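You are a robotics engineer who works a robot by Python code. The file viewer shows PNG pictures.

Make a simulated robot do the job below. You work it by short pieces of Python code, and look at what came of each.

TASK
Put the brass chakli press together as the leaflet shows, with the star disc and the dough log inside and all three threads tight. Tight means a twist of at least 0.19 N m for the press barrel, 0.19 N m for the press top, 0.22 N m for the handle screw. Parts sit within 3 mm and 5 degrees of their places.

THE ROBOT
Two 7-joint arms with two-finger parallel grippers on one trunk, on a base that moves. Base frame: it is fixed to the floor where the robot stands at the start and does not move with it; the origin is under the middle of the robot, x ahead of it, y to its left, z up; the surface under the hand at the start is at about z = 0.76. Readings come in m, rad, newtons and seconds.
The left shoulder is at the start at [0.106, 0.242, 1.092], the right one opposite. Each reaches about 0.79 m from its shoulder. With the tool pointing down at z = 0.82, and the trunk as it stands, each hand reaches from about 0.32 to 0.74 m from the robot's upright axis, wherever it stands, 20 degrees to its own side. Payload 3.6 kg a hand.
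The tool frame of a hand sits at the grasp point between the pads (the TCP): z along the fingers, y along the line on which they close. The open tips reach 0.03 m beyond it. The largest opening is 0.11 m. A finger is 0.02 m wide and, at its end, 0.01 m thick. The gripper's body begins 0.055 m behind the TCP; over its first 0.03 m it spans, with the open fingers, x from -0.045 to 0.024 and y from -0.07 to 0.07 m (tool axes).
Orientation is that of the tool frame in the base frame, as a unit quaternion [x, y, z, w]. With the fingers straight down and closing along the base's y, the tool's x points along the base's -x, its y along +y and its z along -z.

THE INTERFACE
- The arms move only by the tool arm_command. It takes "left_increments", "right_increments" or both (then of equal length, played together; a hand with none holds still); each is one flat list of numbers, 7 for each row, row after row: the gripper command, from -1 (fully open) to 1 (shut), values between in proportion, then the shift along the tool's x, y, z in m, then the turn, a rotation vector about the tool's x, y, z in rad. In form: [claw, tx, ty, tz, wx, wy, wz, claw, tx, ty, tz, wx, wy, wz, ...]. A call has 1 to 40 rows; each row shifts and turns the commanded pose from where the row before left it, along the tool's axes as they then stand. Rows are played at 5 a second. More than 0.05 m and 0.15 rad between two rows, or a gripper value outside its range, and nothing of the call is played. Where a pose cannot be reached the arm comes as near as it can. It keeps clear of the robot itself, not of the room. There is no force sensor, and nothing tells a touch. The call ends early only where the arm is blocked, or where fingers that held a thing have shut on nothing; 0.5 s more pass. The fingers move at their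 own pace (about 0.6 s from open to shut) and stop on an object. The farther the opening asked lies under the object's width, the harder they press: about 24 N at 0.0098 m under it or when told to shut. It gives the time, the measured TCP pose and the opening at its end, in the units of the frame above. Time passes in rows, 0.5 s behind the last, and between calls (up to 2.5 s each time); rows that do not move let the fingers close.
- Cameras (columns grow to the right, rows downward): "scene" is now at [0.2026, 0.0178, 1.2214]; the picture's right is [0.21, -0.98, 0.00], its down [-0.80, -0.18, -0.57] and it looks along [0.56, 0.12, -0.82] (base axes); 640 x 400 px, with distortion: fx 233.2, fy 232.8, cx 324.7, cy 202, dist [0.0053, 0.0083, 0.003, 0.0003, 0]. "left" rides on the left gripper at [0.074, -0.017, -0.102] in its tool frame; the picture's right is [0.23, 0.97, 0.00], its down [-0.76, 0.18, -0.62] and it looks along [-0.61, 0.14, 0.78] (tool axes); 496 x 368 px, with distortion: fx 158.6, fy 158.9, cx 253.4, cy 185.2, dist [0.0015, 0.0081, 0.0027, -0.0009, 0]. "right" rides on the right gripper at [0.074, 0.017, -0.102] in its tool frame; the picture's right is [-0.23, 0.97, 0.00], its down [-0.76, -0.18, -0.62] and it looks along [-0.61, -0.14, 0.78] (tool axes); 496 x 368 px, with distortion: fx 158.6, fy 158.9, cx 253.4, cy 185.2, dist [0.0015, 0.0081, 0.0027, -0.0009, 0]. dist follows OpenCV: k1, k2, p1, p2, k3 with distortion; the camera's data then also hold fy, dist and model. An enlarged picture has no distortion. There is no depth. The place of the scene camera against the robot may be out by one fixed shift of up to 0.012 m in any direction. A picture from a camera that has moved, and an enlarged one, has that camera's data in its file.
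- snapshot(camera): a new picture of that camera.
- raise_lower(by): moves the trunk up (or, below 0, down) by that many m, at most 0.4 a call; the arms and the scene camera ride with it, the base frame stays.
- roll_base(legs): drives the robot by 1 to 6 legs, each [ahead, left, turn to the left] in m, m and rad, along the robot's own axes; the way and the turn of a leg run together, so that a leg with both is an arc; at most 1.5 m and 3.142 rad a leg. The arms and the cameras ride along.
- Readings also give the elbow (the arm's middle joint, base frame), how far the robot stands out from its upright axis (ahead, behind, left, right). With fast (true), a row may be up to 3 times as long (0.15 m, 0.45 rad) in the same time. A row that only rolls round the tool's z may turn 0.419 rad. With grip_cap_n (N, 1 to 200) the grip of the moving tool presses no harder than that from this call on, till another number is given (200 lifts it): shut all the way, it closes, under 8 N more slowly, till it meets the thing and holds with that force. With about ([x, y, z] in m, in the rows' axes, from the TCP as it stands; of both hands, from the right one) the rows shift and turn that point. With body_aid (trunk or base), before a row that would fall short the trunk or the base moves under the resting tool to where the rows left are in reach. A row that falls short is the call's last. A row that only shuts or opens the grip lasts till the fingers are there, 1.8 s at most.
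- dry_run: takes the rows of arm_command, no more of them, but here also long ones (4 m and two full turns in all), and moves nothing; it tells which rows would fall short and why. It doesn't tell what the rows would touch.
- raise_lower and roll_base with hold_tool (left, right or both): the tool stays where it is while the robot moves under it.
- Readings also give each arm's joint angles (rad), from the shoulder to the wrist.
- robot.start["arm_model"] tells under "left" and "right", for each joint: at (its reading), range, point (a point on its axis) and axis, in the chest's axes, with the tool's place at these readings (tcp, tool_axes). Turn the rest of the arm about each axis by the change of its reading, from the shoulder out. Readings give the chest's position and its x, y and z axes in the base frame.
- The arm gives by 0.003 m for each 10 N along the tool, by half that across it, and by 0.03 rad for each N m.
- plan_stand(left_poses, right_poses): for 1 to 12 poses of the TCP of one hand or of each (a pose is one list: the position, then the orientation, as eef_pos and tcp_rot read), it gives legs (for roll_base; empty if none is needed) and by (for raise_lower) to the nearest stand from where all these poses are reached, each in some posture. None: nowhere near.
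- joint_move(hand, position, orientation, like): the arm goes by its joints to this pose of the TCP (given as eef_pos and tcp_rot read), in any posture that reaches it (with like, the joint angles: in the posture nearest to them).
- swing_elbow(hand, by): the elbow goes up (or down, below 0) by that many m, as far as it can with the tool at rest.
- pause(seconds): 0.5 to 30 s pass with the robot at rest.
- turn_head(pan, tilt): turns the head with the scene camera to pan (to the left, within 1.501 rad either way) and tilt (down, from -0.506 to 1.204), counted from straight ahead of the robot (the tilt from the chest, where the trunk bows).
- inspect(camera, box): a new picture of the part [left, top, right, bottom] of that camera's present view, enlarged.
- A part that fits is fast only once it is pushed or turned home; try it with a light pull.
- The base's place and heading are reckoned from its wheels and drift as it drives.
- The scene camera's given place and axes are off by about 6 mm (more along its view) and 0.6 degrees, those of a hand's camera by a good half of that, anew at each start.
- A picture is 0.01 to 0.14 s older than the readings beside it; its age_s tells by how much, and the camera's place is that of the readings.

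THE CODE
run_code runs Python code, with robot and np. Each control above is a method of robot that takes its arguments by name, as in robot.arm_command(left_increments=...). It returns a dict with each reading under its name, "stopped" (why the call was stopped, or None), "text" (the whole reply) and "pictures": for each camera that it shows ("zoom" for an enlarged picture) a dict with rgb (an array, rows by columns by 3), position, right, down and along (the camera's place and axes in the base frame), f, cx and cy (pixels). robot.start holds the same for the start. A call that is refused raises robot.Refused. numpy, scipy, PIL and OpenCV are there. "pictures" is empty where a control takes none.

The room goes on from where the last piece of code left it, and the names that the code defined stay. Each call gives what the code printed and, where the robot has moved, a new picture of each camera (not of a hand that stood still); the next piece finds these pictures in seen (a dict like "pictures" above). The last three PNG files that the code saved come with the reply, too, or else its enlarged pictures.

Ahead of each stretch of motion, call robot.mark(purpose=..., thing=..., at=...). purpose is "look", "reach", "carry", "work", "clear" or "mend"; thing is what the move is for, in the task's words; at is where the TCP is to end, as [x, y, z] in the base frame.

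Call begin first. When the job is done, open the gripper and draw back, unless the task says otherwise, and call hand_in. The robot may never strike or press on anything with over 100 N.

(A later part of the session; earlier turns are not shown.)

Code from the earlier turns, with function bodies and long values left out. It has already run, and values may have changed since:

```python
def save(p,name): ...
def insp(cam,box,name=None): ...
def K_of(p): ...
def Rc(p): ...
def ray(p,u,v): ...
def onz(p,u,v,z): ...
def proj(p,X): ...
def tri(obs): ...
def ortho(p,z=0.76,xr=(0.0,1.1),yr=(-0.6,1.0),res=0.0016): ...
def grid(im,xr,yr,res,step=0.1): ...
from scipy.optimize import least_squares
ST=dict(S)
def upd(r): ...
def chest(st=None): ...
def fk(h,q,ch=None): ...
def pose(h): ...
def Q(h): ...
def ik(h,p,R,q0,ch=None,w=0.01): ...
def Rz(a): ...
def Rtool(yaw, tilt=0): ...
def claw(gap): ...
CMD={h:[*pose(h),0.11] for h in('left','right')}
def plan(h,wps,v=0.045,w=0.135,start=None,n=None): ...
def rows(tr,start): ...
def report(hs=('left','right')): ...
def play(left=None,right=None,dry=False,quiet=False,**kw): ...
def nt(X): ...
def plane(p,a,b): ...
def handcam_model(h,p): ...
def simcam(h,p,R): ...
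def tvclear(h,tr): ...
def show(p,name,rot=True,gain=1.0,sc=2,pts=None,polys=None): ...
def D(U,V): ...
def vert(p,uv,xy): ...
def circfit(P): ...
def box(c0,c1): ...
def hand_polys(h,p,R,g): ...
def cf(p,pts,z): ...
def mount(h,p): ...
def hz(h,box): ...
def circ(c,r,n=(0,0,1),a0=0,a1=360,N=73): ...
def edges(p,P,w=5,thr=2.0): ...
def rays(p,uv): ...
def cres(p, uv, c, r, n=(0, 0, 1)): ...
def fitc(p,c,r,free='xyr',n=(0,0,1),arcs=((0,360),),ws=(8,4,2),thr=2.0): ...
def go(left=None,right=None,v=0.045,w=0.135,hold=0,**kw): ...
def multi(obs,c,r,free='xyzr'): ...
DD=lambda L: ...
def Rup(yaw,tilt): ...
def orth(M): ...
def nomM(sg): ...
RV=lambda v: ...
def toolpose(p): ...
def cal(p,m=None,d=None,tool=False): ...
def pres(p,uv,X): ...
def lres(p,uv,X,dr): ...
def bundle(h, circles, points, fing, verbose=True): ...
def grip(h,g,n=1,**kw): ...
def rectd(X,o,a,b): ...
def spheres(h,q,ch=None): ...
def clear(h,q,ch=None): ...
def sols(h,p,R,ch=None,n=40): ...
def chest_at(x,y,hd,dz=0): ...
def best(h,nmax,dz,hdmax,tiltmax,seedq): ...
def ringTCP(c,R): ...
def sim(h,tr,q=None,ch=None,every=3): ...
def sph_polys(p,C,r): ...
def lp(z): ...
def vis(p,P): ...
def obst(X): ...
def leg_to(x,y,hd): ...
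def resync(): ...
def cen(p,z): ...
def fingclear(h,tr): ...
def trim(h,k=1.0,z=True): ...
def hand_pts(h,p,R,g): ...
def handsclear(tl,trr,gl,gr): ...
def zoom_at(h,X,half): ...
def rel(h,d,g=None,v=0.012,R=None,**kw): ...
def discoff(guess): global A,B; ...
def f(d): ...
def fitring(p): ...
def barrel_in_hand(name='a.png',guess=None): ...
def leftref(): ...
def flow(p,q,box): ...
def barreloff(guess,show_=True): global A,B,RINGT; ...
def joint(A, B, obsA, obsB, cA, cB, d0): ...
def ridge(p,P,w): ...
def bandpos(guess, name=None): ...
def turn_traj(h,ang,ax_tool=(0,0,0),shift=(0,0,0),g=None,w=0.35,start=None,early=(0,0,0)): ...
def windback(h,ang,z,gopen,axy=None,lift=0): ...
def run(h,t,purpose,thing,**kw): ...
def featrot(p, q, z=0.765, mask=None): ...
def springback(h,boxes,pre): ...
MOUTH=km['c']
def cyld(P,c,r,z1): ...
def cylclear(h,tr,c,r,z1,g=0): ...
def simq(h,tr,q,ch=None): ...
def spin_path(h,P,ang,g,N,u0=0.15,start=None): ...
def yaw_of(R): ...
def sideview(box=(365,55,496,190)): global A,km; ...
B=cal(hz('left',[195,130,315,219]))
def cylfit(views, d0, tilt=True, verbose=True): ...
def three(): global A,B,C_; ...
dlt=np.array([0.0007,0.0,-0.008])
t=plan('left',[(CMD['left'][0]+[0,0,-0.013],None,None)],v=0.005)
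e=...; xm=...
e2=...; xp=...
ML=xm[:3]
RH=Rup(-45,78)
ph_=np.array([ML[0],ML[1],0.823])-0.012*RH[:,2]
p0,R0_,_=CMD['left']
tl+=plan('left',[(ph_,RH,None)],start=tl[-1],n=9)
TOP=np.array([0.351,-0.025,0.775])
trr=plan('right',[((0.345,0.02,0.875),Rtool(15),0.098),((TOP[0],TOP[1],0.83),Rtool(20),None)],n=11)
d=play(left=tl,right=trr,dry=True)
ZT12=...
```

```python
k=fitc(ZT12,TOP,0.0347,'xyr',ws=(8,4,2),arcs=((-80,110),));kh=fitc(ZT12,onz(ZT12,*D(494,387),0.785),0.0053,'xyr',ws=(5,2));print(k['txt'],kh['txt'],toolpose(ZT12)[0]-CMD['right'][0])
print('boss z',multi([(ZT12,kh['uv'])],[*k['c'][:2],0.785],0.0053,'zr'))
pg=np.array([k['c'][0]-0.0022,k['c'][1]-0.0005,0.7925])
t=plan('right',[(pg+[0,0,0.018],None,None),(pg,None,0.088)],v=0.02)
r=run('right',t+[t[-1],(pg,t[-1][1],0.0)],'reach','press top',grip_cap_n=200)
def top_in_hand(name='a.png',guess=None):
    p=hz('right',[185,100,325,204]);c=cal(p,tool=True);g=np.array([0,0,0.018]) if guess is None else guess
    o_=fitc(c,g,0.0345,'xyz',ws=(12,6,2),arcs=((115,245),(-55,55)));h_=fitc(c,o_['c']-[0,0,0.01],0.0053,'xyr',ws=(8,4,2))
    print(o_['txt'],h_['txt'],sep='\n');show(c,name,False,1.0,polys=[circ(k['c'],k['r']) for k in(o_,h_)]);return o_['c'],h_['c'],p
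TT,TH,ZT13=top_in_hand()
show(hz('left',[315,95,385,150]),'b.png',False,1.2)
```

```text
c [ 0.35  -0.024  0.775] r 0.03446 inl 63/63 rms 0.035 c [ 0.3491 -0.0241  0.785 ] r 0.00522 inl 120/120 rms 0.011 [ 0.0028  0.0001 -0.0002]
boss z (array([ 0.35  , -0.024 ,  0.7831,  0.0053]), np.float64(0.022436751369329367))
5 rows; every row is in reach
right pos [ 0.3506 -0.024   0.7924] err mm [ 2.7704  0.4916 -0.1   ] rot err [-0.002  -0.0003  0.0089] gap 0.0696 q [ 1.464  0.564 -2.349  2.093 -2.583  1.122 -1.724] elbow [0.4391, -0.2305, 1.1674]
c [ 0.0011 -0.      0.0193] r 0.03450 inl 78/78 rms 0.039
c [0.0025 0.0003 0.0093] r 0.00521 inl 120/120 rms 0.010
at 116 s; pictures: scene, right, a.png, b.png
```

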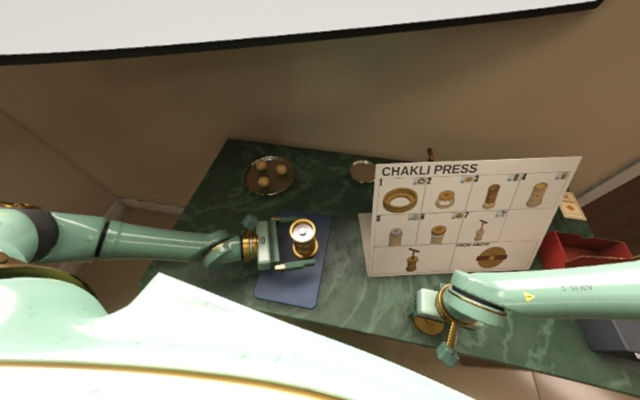

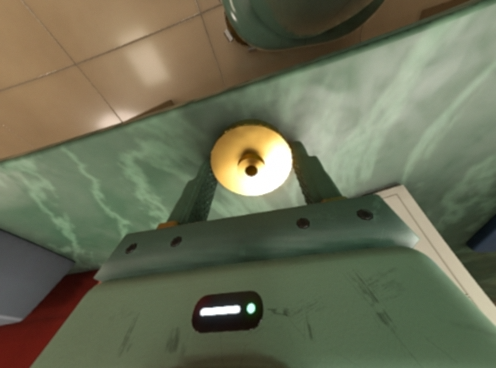

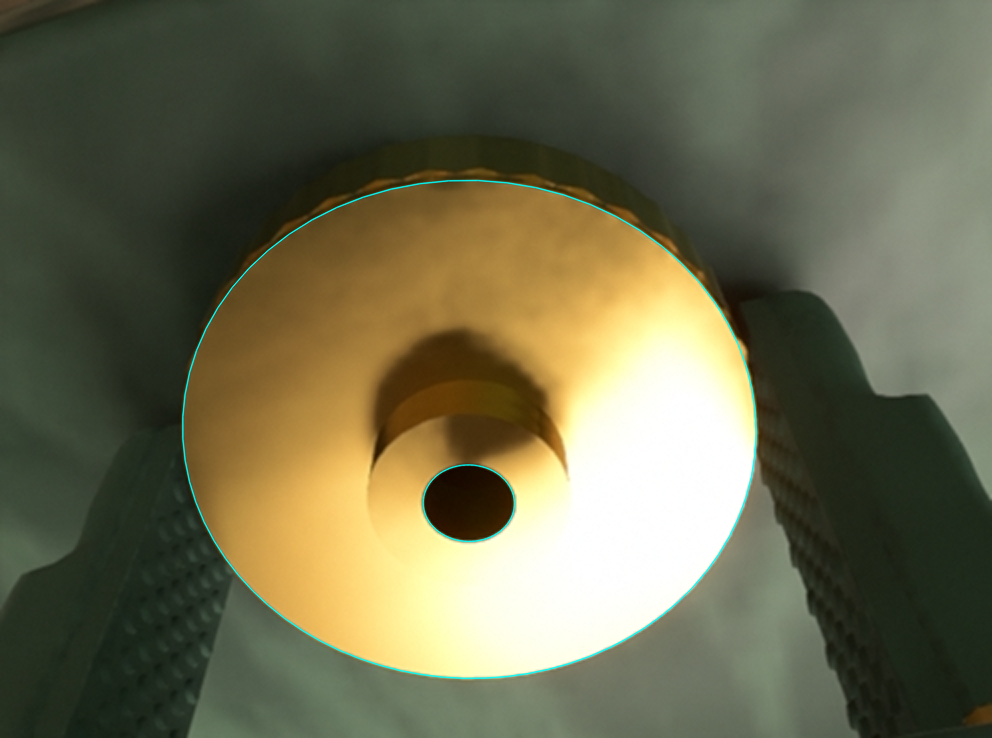

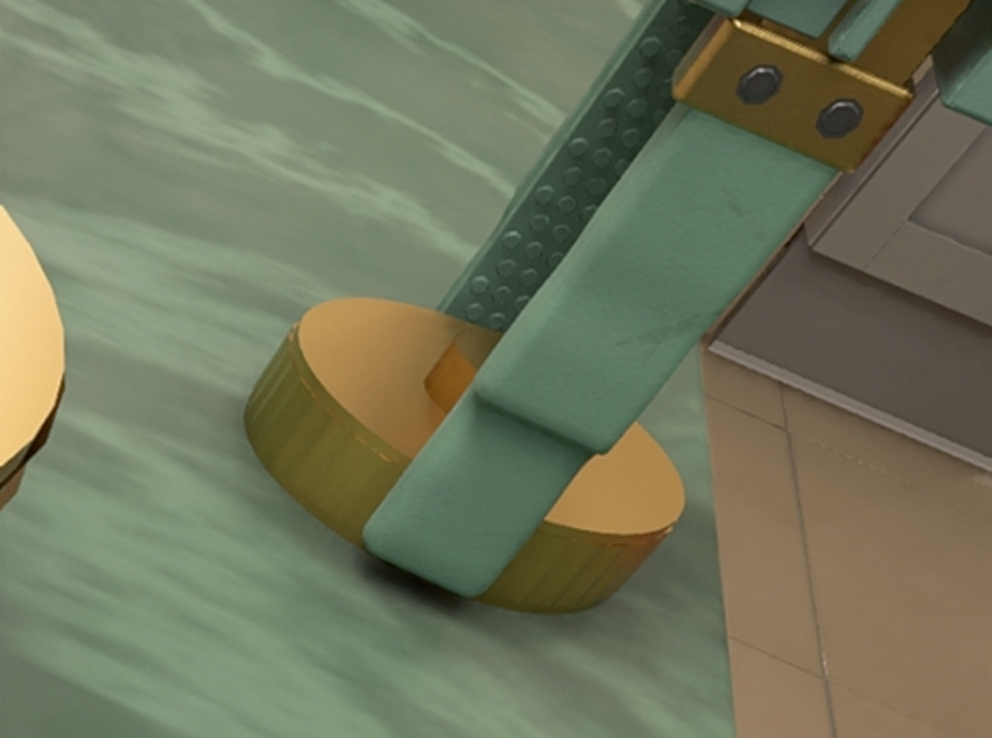

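```python
SC=np.array([0.736,0.141,0.868])
RWt=Rtool(72);pt_=np.array([0.334,0.312,0.878+0.028+0.0335])
tc=plan('right',[(pg+[-0.002,0.002,0.035],None,None),((0.315,0.12,0.915),Rtool(42),None),(pt_,RWt,None)],v=0.04)
q0=simq('right',tc,Q('right'));print(fingclear('right',[(p,R,0.07) for p,R,g in tc]),cylclear('right',tc,MOUTH,0.03,0.878,0.07),handsclear([CMD['left']],tc,0.11,0.07),[round(float(cyld((p-[0,0,0.034])[None],MOUTH,0.066,0.878)),3) for p,R,g in tc],sep='\n')
b=ST['robot x, y, heading']
def screwpaths(start,yaw):
    ta=plan('right',[(start[0]+[0,0,0.04],None,0.09),((0.45,0.345,0.935),Rtool(yaw+10),0.06),((0.58,0.30,0.925),Rtool(yaw),0.05),((0.68,0.195,0.925),None,None),(SC+[0,0,0.057],None,None),(SC+[0,0,0.02],None,None)],start=start)
    tb=plan('right',[(SC+[0,0,0.065],None,0.02),((0.66,0.19,0.935),None,None),((0.56,0.29,0.94),None,None),((0.44,0.33,1.0),Rtool(yaw+25),None),((0.334,0.312,1.03),Rtool(72),None)],start=ta[-1])
    return ta,tb
for st in[(0.09,0.06,30),(0.095,0.05,35),(0.075,0.075,36)]:
    print(st);chs=[chest_at(b[0]+(st[0]-b[0])*s,b[1]+(st[1]-b[1])*s,np.degrees(b[2])+(st[2]-np.degrees(b[2]))*s,0.15) for s in np.linspace(0.1,1,10)];ch=chs[-1]
    ql=simq('left',[tuple(CMD['left'])]*10,Q('left'),chs);qr=simq('right',[tc[-1]]*10,q0,chs)
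    ta,tb=screwpaths((pt_-[0,0,0.035],RWt,0.07),27);qr=simq('right',ta,qr,ch);qr=simq('right',tb,qr,ch)
print(fingclear('right',ta),fingclear('right',tb))
```

```text
right [0.334 0.312 0.94 ] [ 1.68 -0.35 -1.97  1.33 -1.85  1.4  -2.9 ] e0.000 j6min 1.16 margin [1.25 0.05 0.22 0.24 0.29 1.46 0.1 ] {'leaf': 0.072, 'tv': 0.145, 'wall': 0.321} [0.39 0.05 1.24]
[0.086, 0.1, 0.107, 0.107, 0.096, 0.078, 0.059, 0.062, 0.075, 0.082, 0.088]
[0.242, 0.234, 0.21, 0.18, 0.145, 0.114, 0.083, 0.056, 0.035, 0.031, 0.032]
[0.22, 0.218, 0.193, 0.159, 0.123, 0.097, 0.08, 0.07, 0.068, 0.058, 0.043]
[0.273, 0.263, 0.234, 0.192, 0.149, 0.11, 0.073, 0.038, 0.025, 0.027, 0.027]
(0.09, 0.06, 30)
   left [0.325 0.322 0.825] [ 0.73  0.89 -1.69  1.67 -2.61 -0.58  0.42] e0.000 j6min 0.56 margin [1.63 1.29 0.88 0.79 0.25 2.28 2.58] {'leaf': 0.207, 'tv': 0.182, 'wall': 0.345} [0.01 0.56 1.07]
   right [0.334 0.312 0.94 ] [ 1.71 -0.13 -1.98  1.64 -1.95  1.37 -2.5 ] e0.000 j6min 1.37 margin [1.26 0.09 0.59 0.87 0.91 1.47 0.14] {'leaf': 0.09, 'tv': 0.145, 'wall': 0.282} [0.49 0.09 1.24]
   right [0.736 0.141 0.888] [ 1.6   0.39 -2.14  0.89 -1.57  1.25 -3.  ] e0.015 j6min 1.25 margin [1.26 0.26 0.42 0.85 0.9  1.44 0.  ] {'leaf': 0.039, 'tv': 0.037, 'wall': 0.041} [ 0.56 -0.05  1.21]
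   right [0.334 0.312 1.03 ] [ 1.98 -0.12 -1.92  1.71 -1.68  1.37 -2.54] e0.008 j6min 1.27 margin [0.99 0.28 0.41 0.8  1.18 1.49 0.  ] {'leaf': 0.024, 'tv': 0.026, 'wall': 0.041} [0.48 0.09 1.33]
(0.095, 0.05, 35)
   left [0.325 0.322 0.825] [ 0.83  0.81 -1.77  1.6  -2.67 -0.63  0.54] e0.000 j6min 0.57 margin [1.64 1.22 0.79 0.79 0.19 2.24 2.46] {'leaf': 0.207, 'tv': 0.183, 'wall': 0.345} [0.   0.54 1.07]
   right [0.334 0.312 0.94 ] [ 1.71 -0.07 -1.98  1.68 -1.96  1.37 -2.43] e0.000 j6min 1.37 margin [1.26 0.09 0.59 0.83 0.9  1.47 0.15] {'leaf': 0.09, 'tv': 0.14, 'wall': 0.265} [0.5  0.11 1.25]
   right [0.736 0.141 0.888] [ 1.56  0.56 -2.    1.03 -1.75  1.31 -2.92] e0.000 j6min 1.31 margin [1.25 0.32 0.56 0.83 0.89 1.45 0.08] {'leaf': 0.039, 'tv': 0.037, 'wall': 0.039} [ 0.58 -0.07  1.2 ]
   right [0.334 0.312 1.03 ] [ 1.87 -0.03 -1.83  1.75 -1.85  1.51 -2.5 ] e0.000 j6min 1.35 margin [1.1  0.37 0.55 0.76 0.98 1.35 0.09] {'leaf': 0.024, 'tv': 0.026, 'wall': 0.039} [0.51 0.09 1.3 ]
(0.075, 0.075, 36)
   left [0.325 0.322 0.825] [ 0.85  0.72 -1.78  1.59 -2.65 -0.55  0.5 ] e0.000 j6min 0.54 margin [1.65 1.13 0.78 0.79 0.21 2.3  2.5 ] {'leaf': 0.207, 'tv': 0.184, 'wall': 0.345} [0.   0.56 1.06]
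   right [0.334 0.312 0.94 ] [ 1.73  0.04 -2.    1.8  -1.99  1.35 -2.4 ] e0.000 j6min 1.35 margin [1.24 0.1  0.57 0.72 0.87 1.48 0.15] {'leaf': 0.09, 'tv': 0.135, 'wall': 0.26} [0.5  0.11 1.25]
   right [0.736 0.141 0.888] [ 1.56  0.63 -2.    1.01 -1.73  1.3  -3.  ] e0.000 j6min 1.30 margin [1.24 0.44 0.55 0.72 0.86 1.47 0.01] {'leaf': 0.039, 'tv': 0.037, 'wall': 0.039} [ 0.57 -0.06  1.2 ]
   right [0.334 0.312 1.03 ] [ 1.88  0.09 -1.85  1.87 -1.87  1.5  -2.48] e0.000 j6min 1.35 margin [1.08 0.49 0.54 0.65 0.97 1.36 0.01] {'leaf': 0.024, 'tv': 0.026, 'wall': 0.039} [0.51 0.1  1.3 ]
[0.087, 0.088, 0.082, 0.072, 0.063, 0.057, 0.052, 0.06, 0.05, 0.032, 0.034, 0.037, 0.039, 0.046, 0.053, 0.053, 0.059] [0.053, 0.053, 0.037, 0.027, 0.025, 0.024, 0.026, 0.046, 0.05, 0.048, 0.06, 0.082, 0.102, 0.113]
at 116 s; pictures: none, as the robot has not moved
```

```python
r=run('right',tc,'carry','press top')
lg=leg_to(0.088,0.061,36);print(lg)
r=upd(robot.roll_base(legs=[lg],hold_tool='both'));print(r['stopped'],ST['robot x, y, heading']);report();resync()
B=cal(hz('left',[185,20,365,215]));show(B,'b.png',False,1.3,polys=[circ(ML,0.0297)])
TT,TH,_=top_in_hand(guess=TT)
```

```text
11 rows; every row is in reach
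right pos [0.3348 0.3135 0.9395] err mm [0.8 1.5 0. ] rot err [-0.0012  0.0016  0.0048] gap 0.0696 q [ 1.714 -0.37  -2.     1.314 -1.794  1.363 -2.906] elbow [0.3855, 0.0516, 1.2414]
[0.04311284182680206, -0.03133535931246468, 0.3833185307179586]
None [0.0864, 0.0644, 0.628]
left pos [0.3239 0.3232 0.8255] err mm [-1.1507  0.841   0.0051] rot err [-0.0069 -0.0015  0.0074] gap 0.1094 q [ 0.836  0.787 -1.777  1.609 -2.656 -0.604  0.517] elbow [-0.0005, 0.5458, 1.0621]
right pos [0.3336 0.3148 0.9385] err mm [-0.4  2.8 -1. ] rot err [-0.0028  0.0004  0.0088] gap 0.0696 q [ 1.745 -0.047 -2.014  1.728 -1.93   1.318 -2.396] elbow [0.5018, 0.1148, 1.2562]
c [ 0.0011 -0.0001  0.0194] r 0.03450 inl 67/68 rms 0.072
c [0.0025 0.0003 0.0094] r 0.00529 inl 118/118 rms 0.072
at 123 s; pictures: scene, right, b.png, a.png
```

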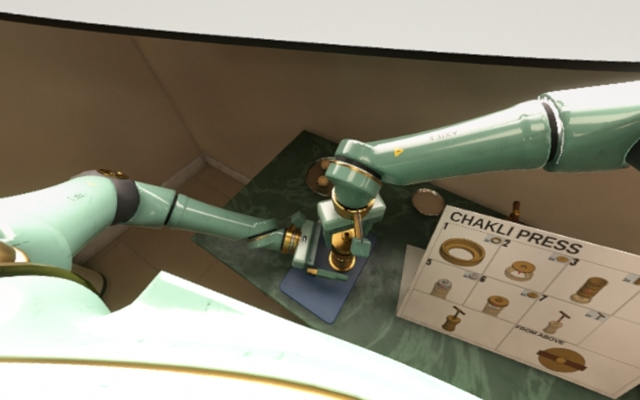

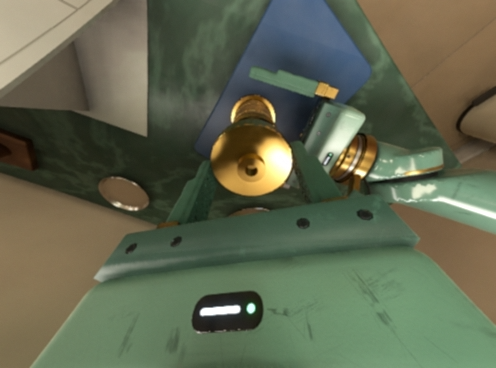

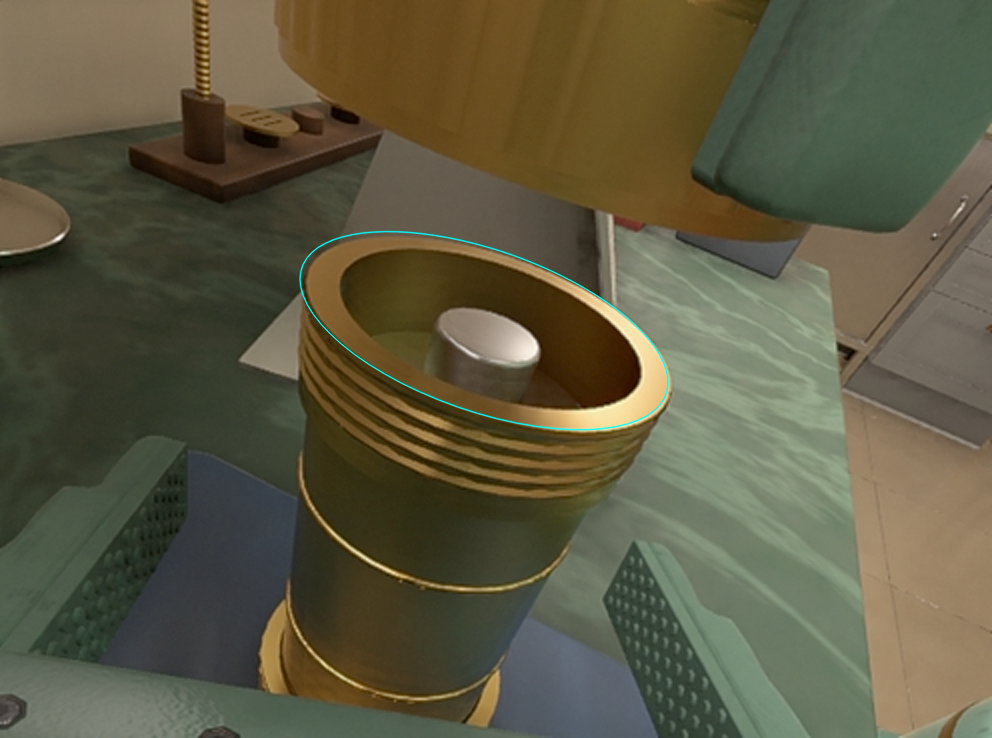

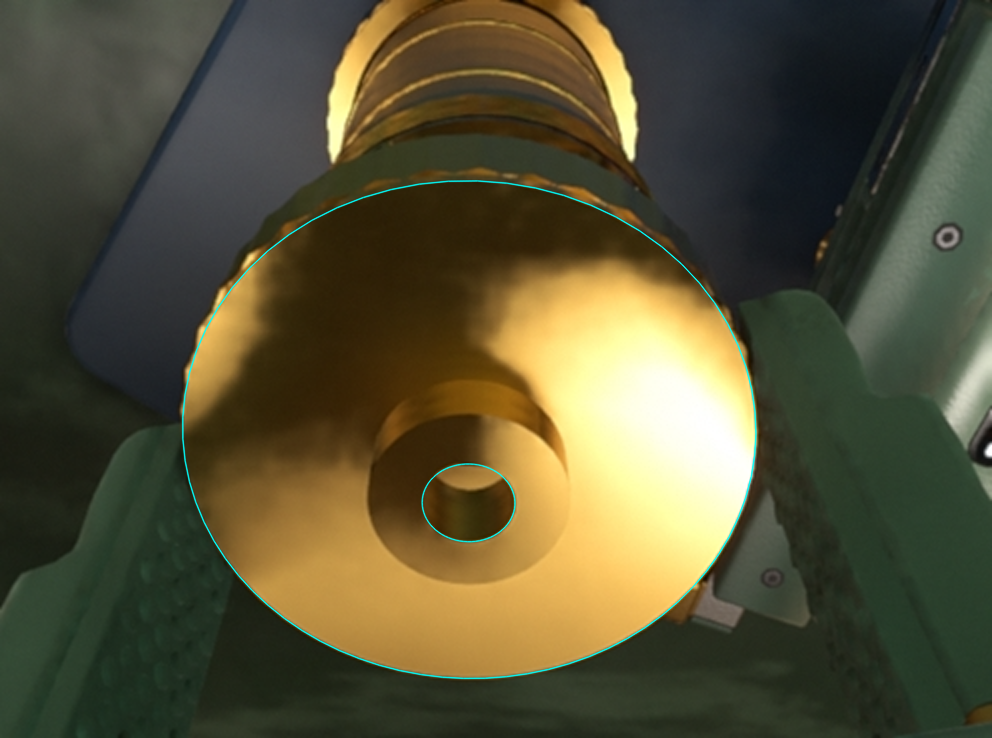

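```python
km=fitc(B,ML,0.0247,'xyz',ws=(6,3,2));a,R=toolpose(B);print(km['txt']);lat=(km['c']-a)@R[:,1];ctr=R.T@(np.array([*km['c'][:2],0.823])-a);print('barrel in tool',ctr)
p=CMD['left'][0]+CMD['left'][1][:,1]*ctr[1];RH=CMD['left'][1]
r=run('left',[(p,RH,0.085),(p,RH,0.066),(p,RH,0.0)],'work','press barrel',grip_cap_n=200)
B=cal(hz('left',[205,15,365,165]));show(B,'b.png',False,1.3)
A=cal(hz('right',[200,88,305,166]));show(A,'a.png',False,1.4)
C_=insp('scene',[312,215,372,280]);show(C_,'c.png',False,1.3)
```

```text
c [0.3333 0.3129 0.8793] r 0.02470 inl 119/120 rms 0.072
barrel in tool [-0.0001  0.0004  0.0148]
3 rows; every row is in reach
left pos [0.3241 0.3231 0.8251] err mm [ 0.46    0.1638 -0.3949] rot err [-0.0077  0.0005 -0.0016] gap 0.0553 q [ 0.838  0.787 -1.778  1.607 -2.656 -0.604  0.518] elbow [-0.0005, 0.5458, 1.0621]
at 125 s; pictures: scene, left, b.png, a.png, c.png
```

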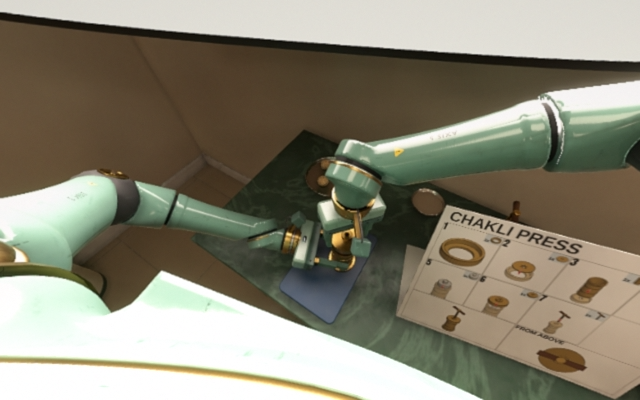

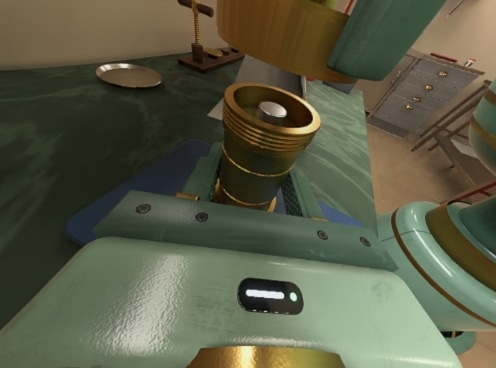

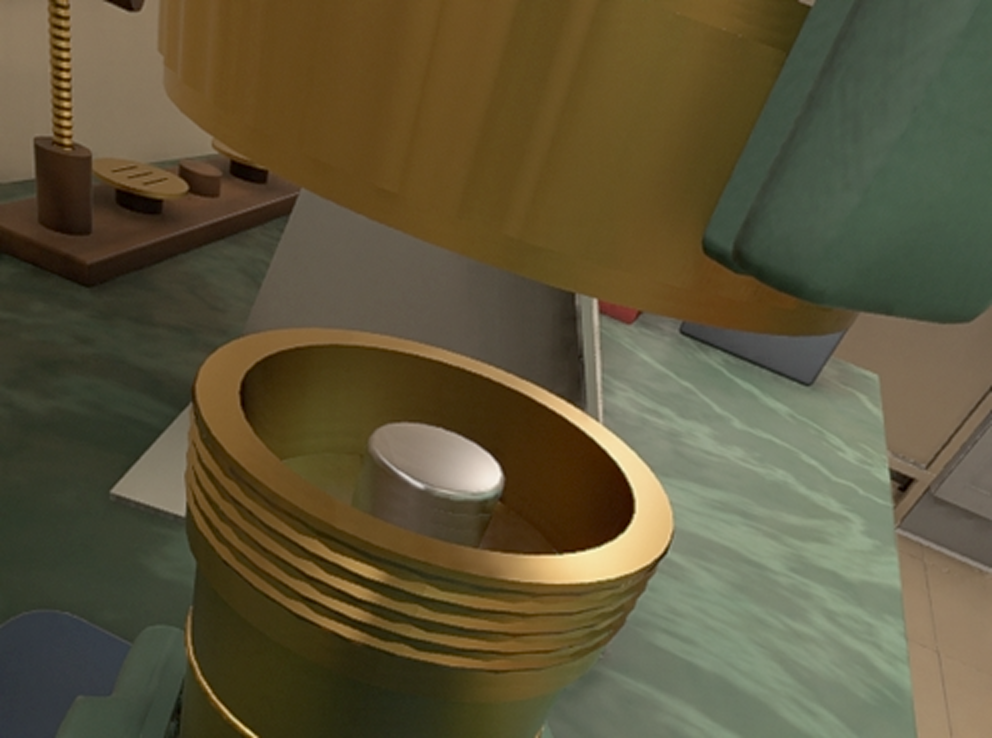

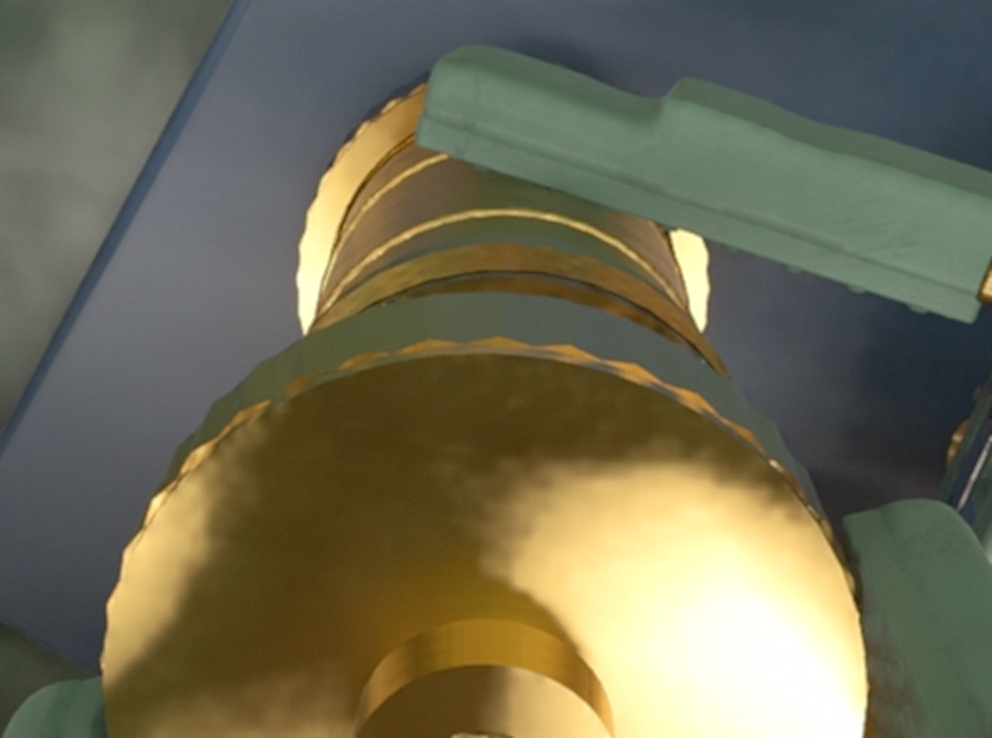

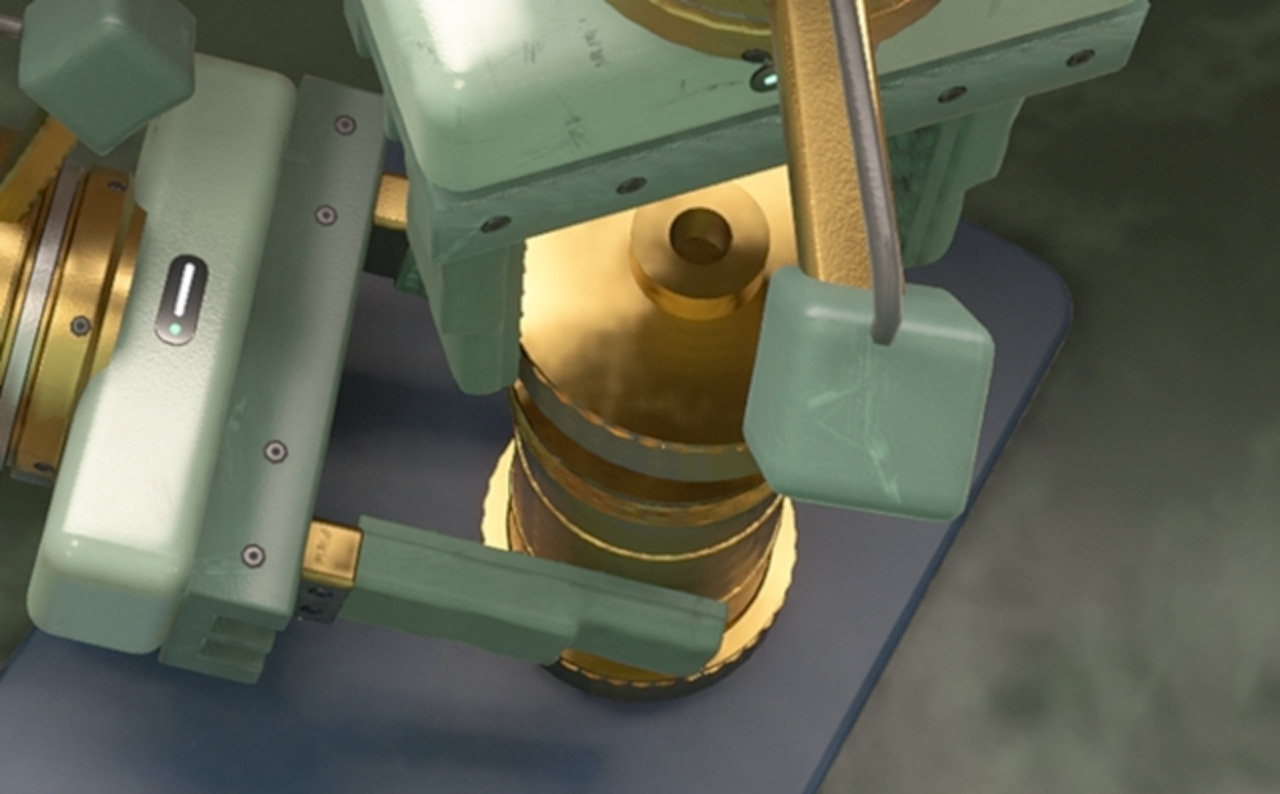

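```python
km=fitc(B,km['c']+[-0.001,-0.001,0],0.0247,'xyz',ws=(10,5,2));print(km['txt']);ML=km['c']
a,R=toolpose(A);lc=a+R@TT
ringA=DD([(303,325),(300,270),(325,185),(370,120),(415,90),(704,240),(710,285),(706,325)]);rimA=DD([(385,302),(440,280),(505,271),(570,277),(640,302),(700,345)]);bandA=DD([(335,293),(400,237),(500,213),(600,234),(670,293)])
print('ring',multi([(A,ringA)],[0.333,0.313,0.786],0.0331,'xy'),'rim',multi([(A,rimA)],[0.333,0.313,0.8775],0.0297,'xy'),'lid',lc)
lidA=fitc(A,lc,0.0345,'xy',ws=(3,2),arcs=((170,340),));print(lidA['txt'])
oA=[(ringA,0,-0.0915,0.0331),(rimA,0,0,0.0297),(lidA['uv'][::6],1,0.0145,0.0345)]
oB=[(km['uv'][::10],0,0,0.0247),(DD([(164,88),(200,128),(300,187),(450,251),(600,298),(720,326),(800,335),(845,326)]),1,0,0.0345)]
x=cylfit([(A,np.array([0.333,0.313,0.8775]),oA),(B,ML,oB)],[0,0,0.027],tilt=False)
cylfit([(B,ML,oB)],[0,0,0.027],tilt=False);cylfit([(A,np.array([0.333,0.313,0.8775]),oA[1:]),(B,ML,oB)],[0,0,0.027],tilt=True)
assert np.hypot(x[0],x[1])<0.006 and 0.02<x[2]<0.035
dlt=np.array([0,0,0.004])-x[:3]
RWt=Rz(14)@CMD['right'][1];pn=CMD['right'][0]+dlt+CMD['right'][1]@TT-RWt@TT
r=run('right',plan('right',[(pn,RWt,None)],v=0.012),'carry','press top')
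B=cal(hz('left',[205,15,365,165]));show(B,'b.png',False,1.3)
A=cal(hz('right',[200,88,305,166]));show(A,'a.png',False,1.4)
C_=insp('scene',[312,215,372,280]);show(C_,'c.png',False,1.3)
```

```text
c [0.3337 0.3127 0.8784] r 0.02470 inl 119/119 rms 0.066
ring (array([0.3329, 0.3147, 0.786 , 0.0331]), np.float64(0.270737987049964)) rim (array([0.3323, 0.3153, 0.8775, 0.0297]), np.float64(0.019397879250128206)) lid [0.3345 0.3138 0.9184]
c [0.3345 0.3138 0.9184] r 0.03450 inl 40/40 rms 0.093
offset mm [ 1.7877 -0.7218 24.7005] sd [0.13 0.12 0.1 ] lean deg [0.0003 0.0004] rms 0.190 centres [0.3329 0.3147 0.8778 0.3336 0.3127 0.8784]
offset mm [ 1.2869 -0.2351 24.8628] sd [0.35 0.52 0.21] lean deg [0.0003 0.0002] rms 0.070 centres [0.3337 0.3126 0.8784]
offset mm [ 1.9882 -1.0577 24.4629] sd [0.19 0.21 0.21] lean deg [0.4517 0.0665] rms 0.095 centres [0.3323 0.3147 0.8796 0.3335 0.3127 0.8784]
3 rows; every row is in reach
right pos [0.3328 0.3154 0.918 ] err mm [ 1.2503 -0.1534 -0.7995] rot err [-0.007   0.0016  0.0002] gap 0.0696 q [ 1.721 -0.08  -2.063  1.688 -1.922  1.265 -2.625] elbow [0.4936, 0.1189, 1.2451]
at 126 s; pictures: scene, right, b.png, a.png, c.png
```

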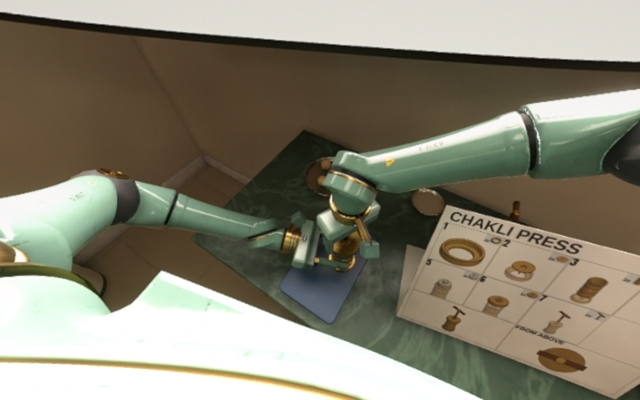

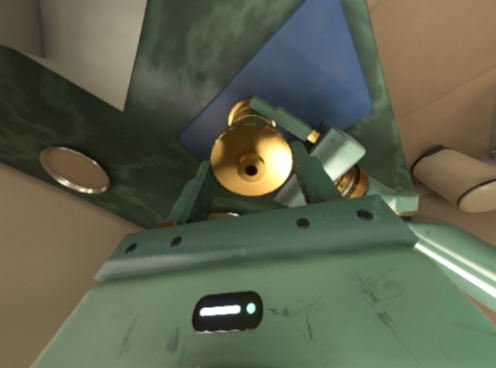

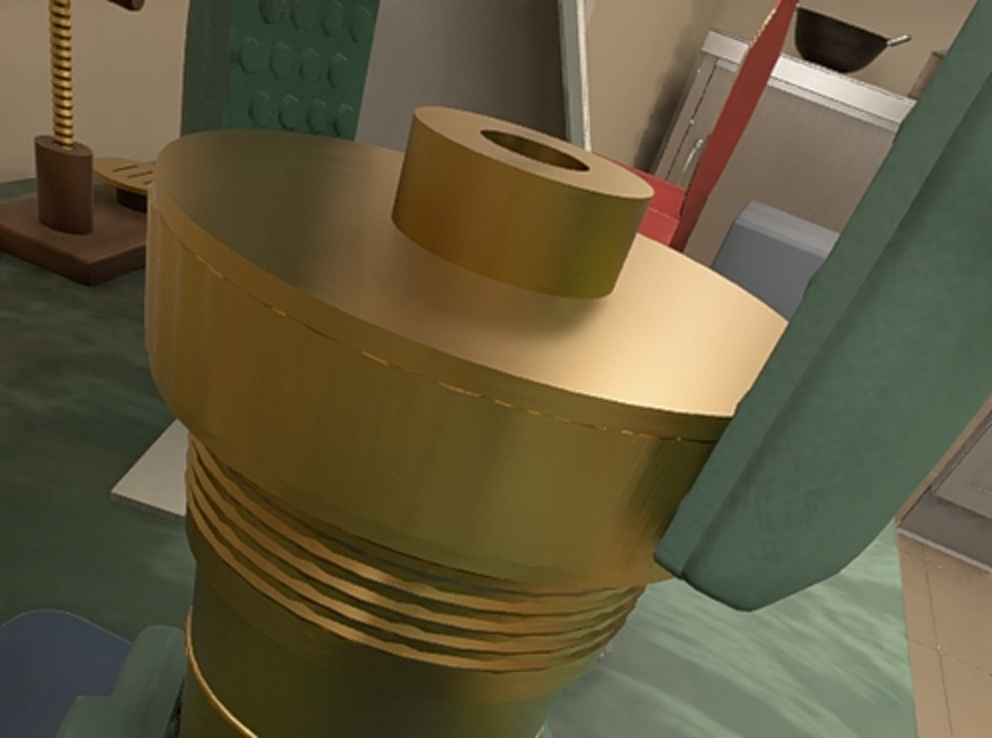

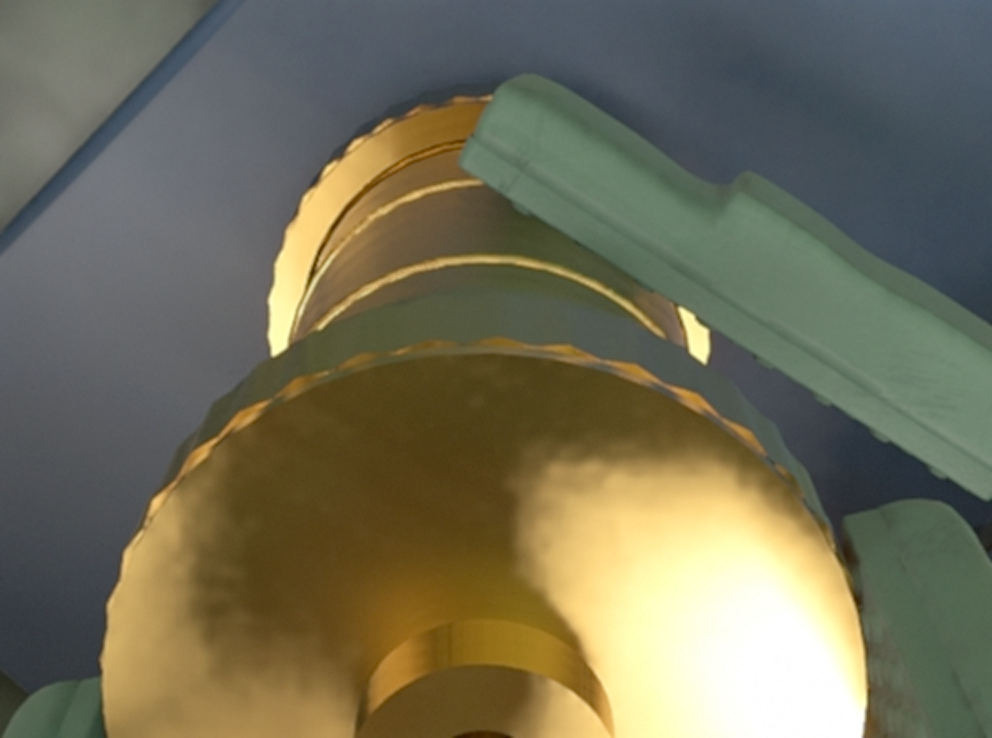

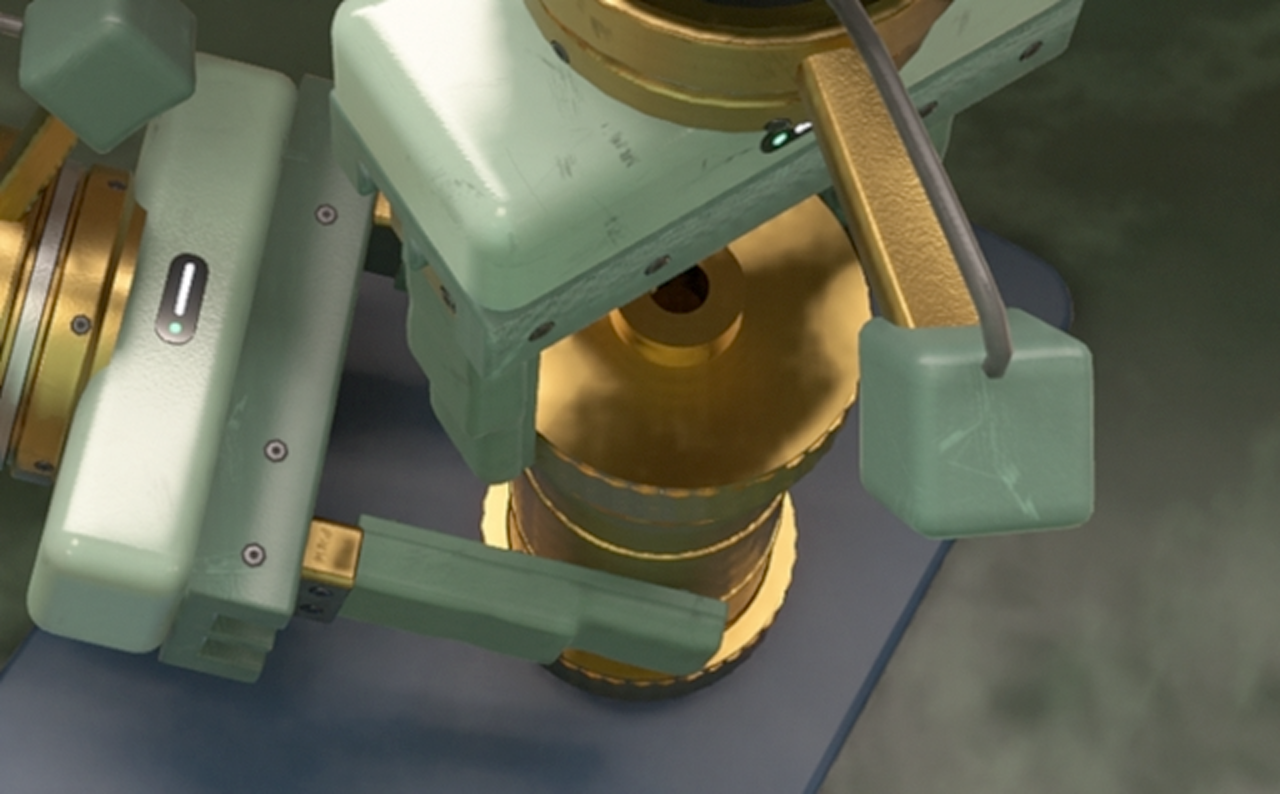

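```python
lidtop=DD([(157,165),(200,130),(330,137),(700,265),(780,315),(730,417),(620,403),(450,357),(280,282),(175,207)]);lidbot=DD([(150,370),(180,420),(280,497),(400,555),(540,588),(640,585)]);boss=DD([(414,112),(450,106),(560,135),(654,190),(620,197),(500,162)])
xt,e=multi([(B,lidtop)],ML+[0,0,0.018],0.0345,'xyz');xb,e2=multi([(B,lidbot)],xt[:3],0.0345,'z');xs,e3=multi([(B,boss)],xt[:3]+[0,0,0.008],0.0118,'zr');print(xt[:3]-ML,e,xt[2]-xb[2],e2,xs[2]-xt[2],xs[3],e3)
HL=xt[2]-xb[2]
a,R=toolpose(A);lc=a+R@TT;lidA=fitc(A,lc,0.0345,'xy',ws=(3,2),arcs=((185,355),))
ringA=DD([(272,350),(269,305),(290,225),(335,160),(400,118),(485,97),(705,325),(709,352)]);print('ring',multi([(A,ringA)],[0.333,0.313,0.786],0.0331,'xy'),'lid',lc)
oA=[(ringA,0,-0.0915,0.0331),(lidA['uv'][::6],1,HL,0.0345)]
oB=[(km['uv'][::10],0,0,0.0247),(lidbot,1,0,0.0345),(lidtop,1,HL,0.0345)]
oC=[(DD([(517,425),(570,477),(640,502),(700,505),(760,488)]),0,0,0.0297),(DD([(545,435),(600,473),(680,490),(770,475),(840,415),(868,315),(850,235),(822,200)]),1,HL,0.0345)]
x=cylfit([(A,np.array([0.333,0.313,0.8785]),oA),(B,ML,oB),(C_,ML+[0,0,0.003],oC)],[0,0,0.004]);cylfit([(B,ML,oB)],[0,0,0.004]);cylfit([(B,ML,oB),(C_,ML+[0,0,0.003],oC)],[0,0,0.004]);
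```

```text
[-0.0008  0.0014  0.0194] 0.1882538605652957 0.015787882425651212 0.14633057728164903 0.00798420710061254 0.012086648248799743 0.12163316060746901
ring (array([0.3339, 0.3149, 0.786 , 0.0331]), np.float64(0.32039769877758173)) lid [0.3334 0.3152 0.898 ]
offset mm [-0.241   0.5036  3.4839] sd [0.13 0.11 0.08] lean deg [0.2261 0.4352] rms 0.348 centres [0.3337 0.3148 0.8778 0.3336 0.3131 0.8784 0.3346 0.315  0.8882]
offset mm [-0.9884  1.1601  3.7271] sd [0.34 0.34 0.16] lean deg [0.3345 0.2927] rms 0.093 centres [0.3338 0.3128 0.8783]
offset mm [0.3355 0.2099 3.3077] sd [0.3  0.23 0.12] lean deg [0.1579 0.4901] rms 0.322 centres [0.3334 0.3132 0.8785 0.3343 0.3155 0.8876]
at 126 s; pictures: none, as the robot has not moved
```

```python
def lidpos(guess,name=None):
    B=cal(hz('left',[205,15,365,165]));c=ML+guess
    # the boss's top edge and hole
    for w in(10,4,2):
        u0=edges(B,circ(c+[0,0,0.008],0.012,N=50),w);u1=edges(B,circ(c,0.0345,N=120),w);u2=edges(B,circ(c+[0,0,0.008],0.0053,N=30),min(w,4))
        f=lambda x:np.r_[cres(B,u0,x+[0,0,0.008],0.012),cres(B,u1,x,0.0345),cres(B,u2,x+[0,0,0.008],0.0053)]*1000
        s=least_squares(f,c,loss='cauchy',f_scale=0.12,x_scale=0.001);c=s.x
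    print('lid top rel. rim',(c-ML)*1000,(np.abs(s.fun)<0.25).sum(),len(s.fun))
    if name: show(B,name,False,1.3,polys=[circ(c,0.0345),circ(c+[0,0,0.008],0.012)])
    return c-ML
dlt=np.array([0.00015,-0.0003,-0.0052])
r=run('right',plan('right',[(CMD['right'][0]+dlt,None,None)],v=0.003),'carry','press top')
lp0=lidpos(np.array([0,0,0.0158]),'a.png')
ax=np.array([TT[0],0,0])
r=run('right',turn_traj('right',2.8,ax,shift=[0,0,-0.0011],w=0.3),'work','press top',fast=True,grip_cap_n=8);report(['left'])
lp=lidpos(lp0-[0,0,0.001],'b.png');TT,TH,_=top_in_hand('c.png',guess=TT)
```

```text
3 rows; every row is in reach
right pos [0.3318 0.315  0.9142] err mm [ 0.1003 -0.2534  0.6005] rot err [-0.0042  0.0015 -0.004 ] gap 0.0696 q [ 1.716 -0.079 -2.07   1.691 -1.934  1.258 -2.609] elbow [0.4944, 0.1217, 1.2427]
lid top rel. rim [-0.2008 -1.035  15.9862] 161 168
11 rows; every row is in reach
right pos [0.3329 0.3143 0.9112] err mm [ 0.9666  1.168  -1.2995] rot err [0.0004 0.0072 0.0005] gap 0.0697 q [ 1.428  0.037 -1.784  1.7   -2.344  1.66  -0.012] elbow [0.5083, 0.0915, 1.1612]
left pos [0.3244 0.3233 0.8252] err mm [ 0.76    0.3638 -0.2949] rot err [-0.0066  0.     -0.0031] gap 0.0553 q [ 0.841  0.789 -1.78   1.611 -2.658 -0.6    0.518] elbow [0.0033, 0.547, 1.0635]
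lid top rel. rim [-0.2313 -0.8586 13.7161] 73 80
c [0.0038 0.0007 0.0152] r 0.03450 inl 45/49 rms 0.140
c [0.0058 0.001  0.0052] r 0.00510 inl 120/120 rms 0.053
at 129 s; pictures: scene, right, a.png, b.png, c.png
```

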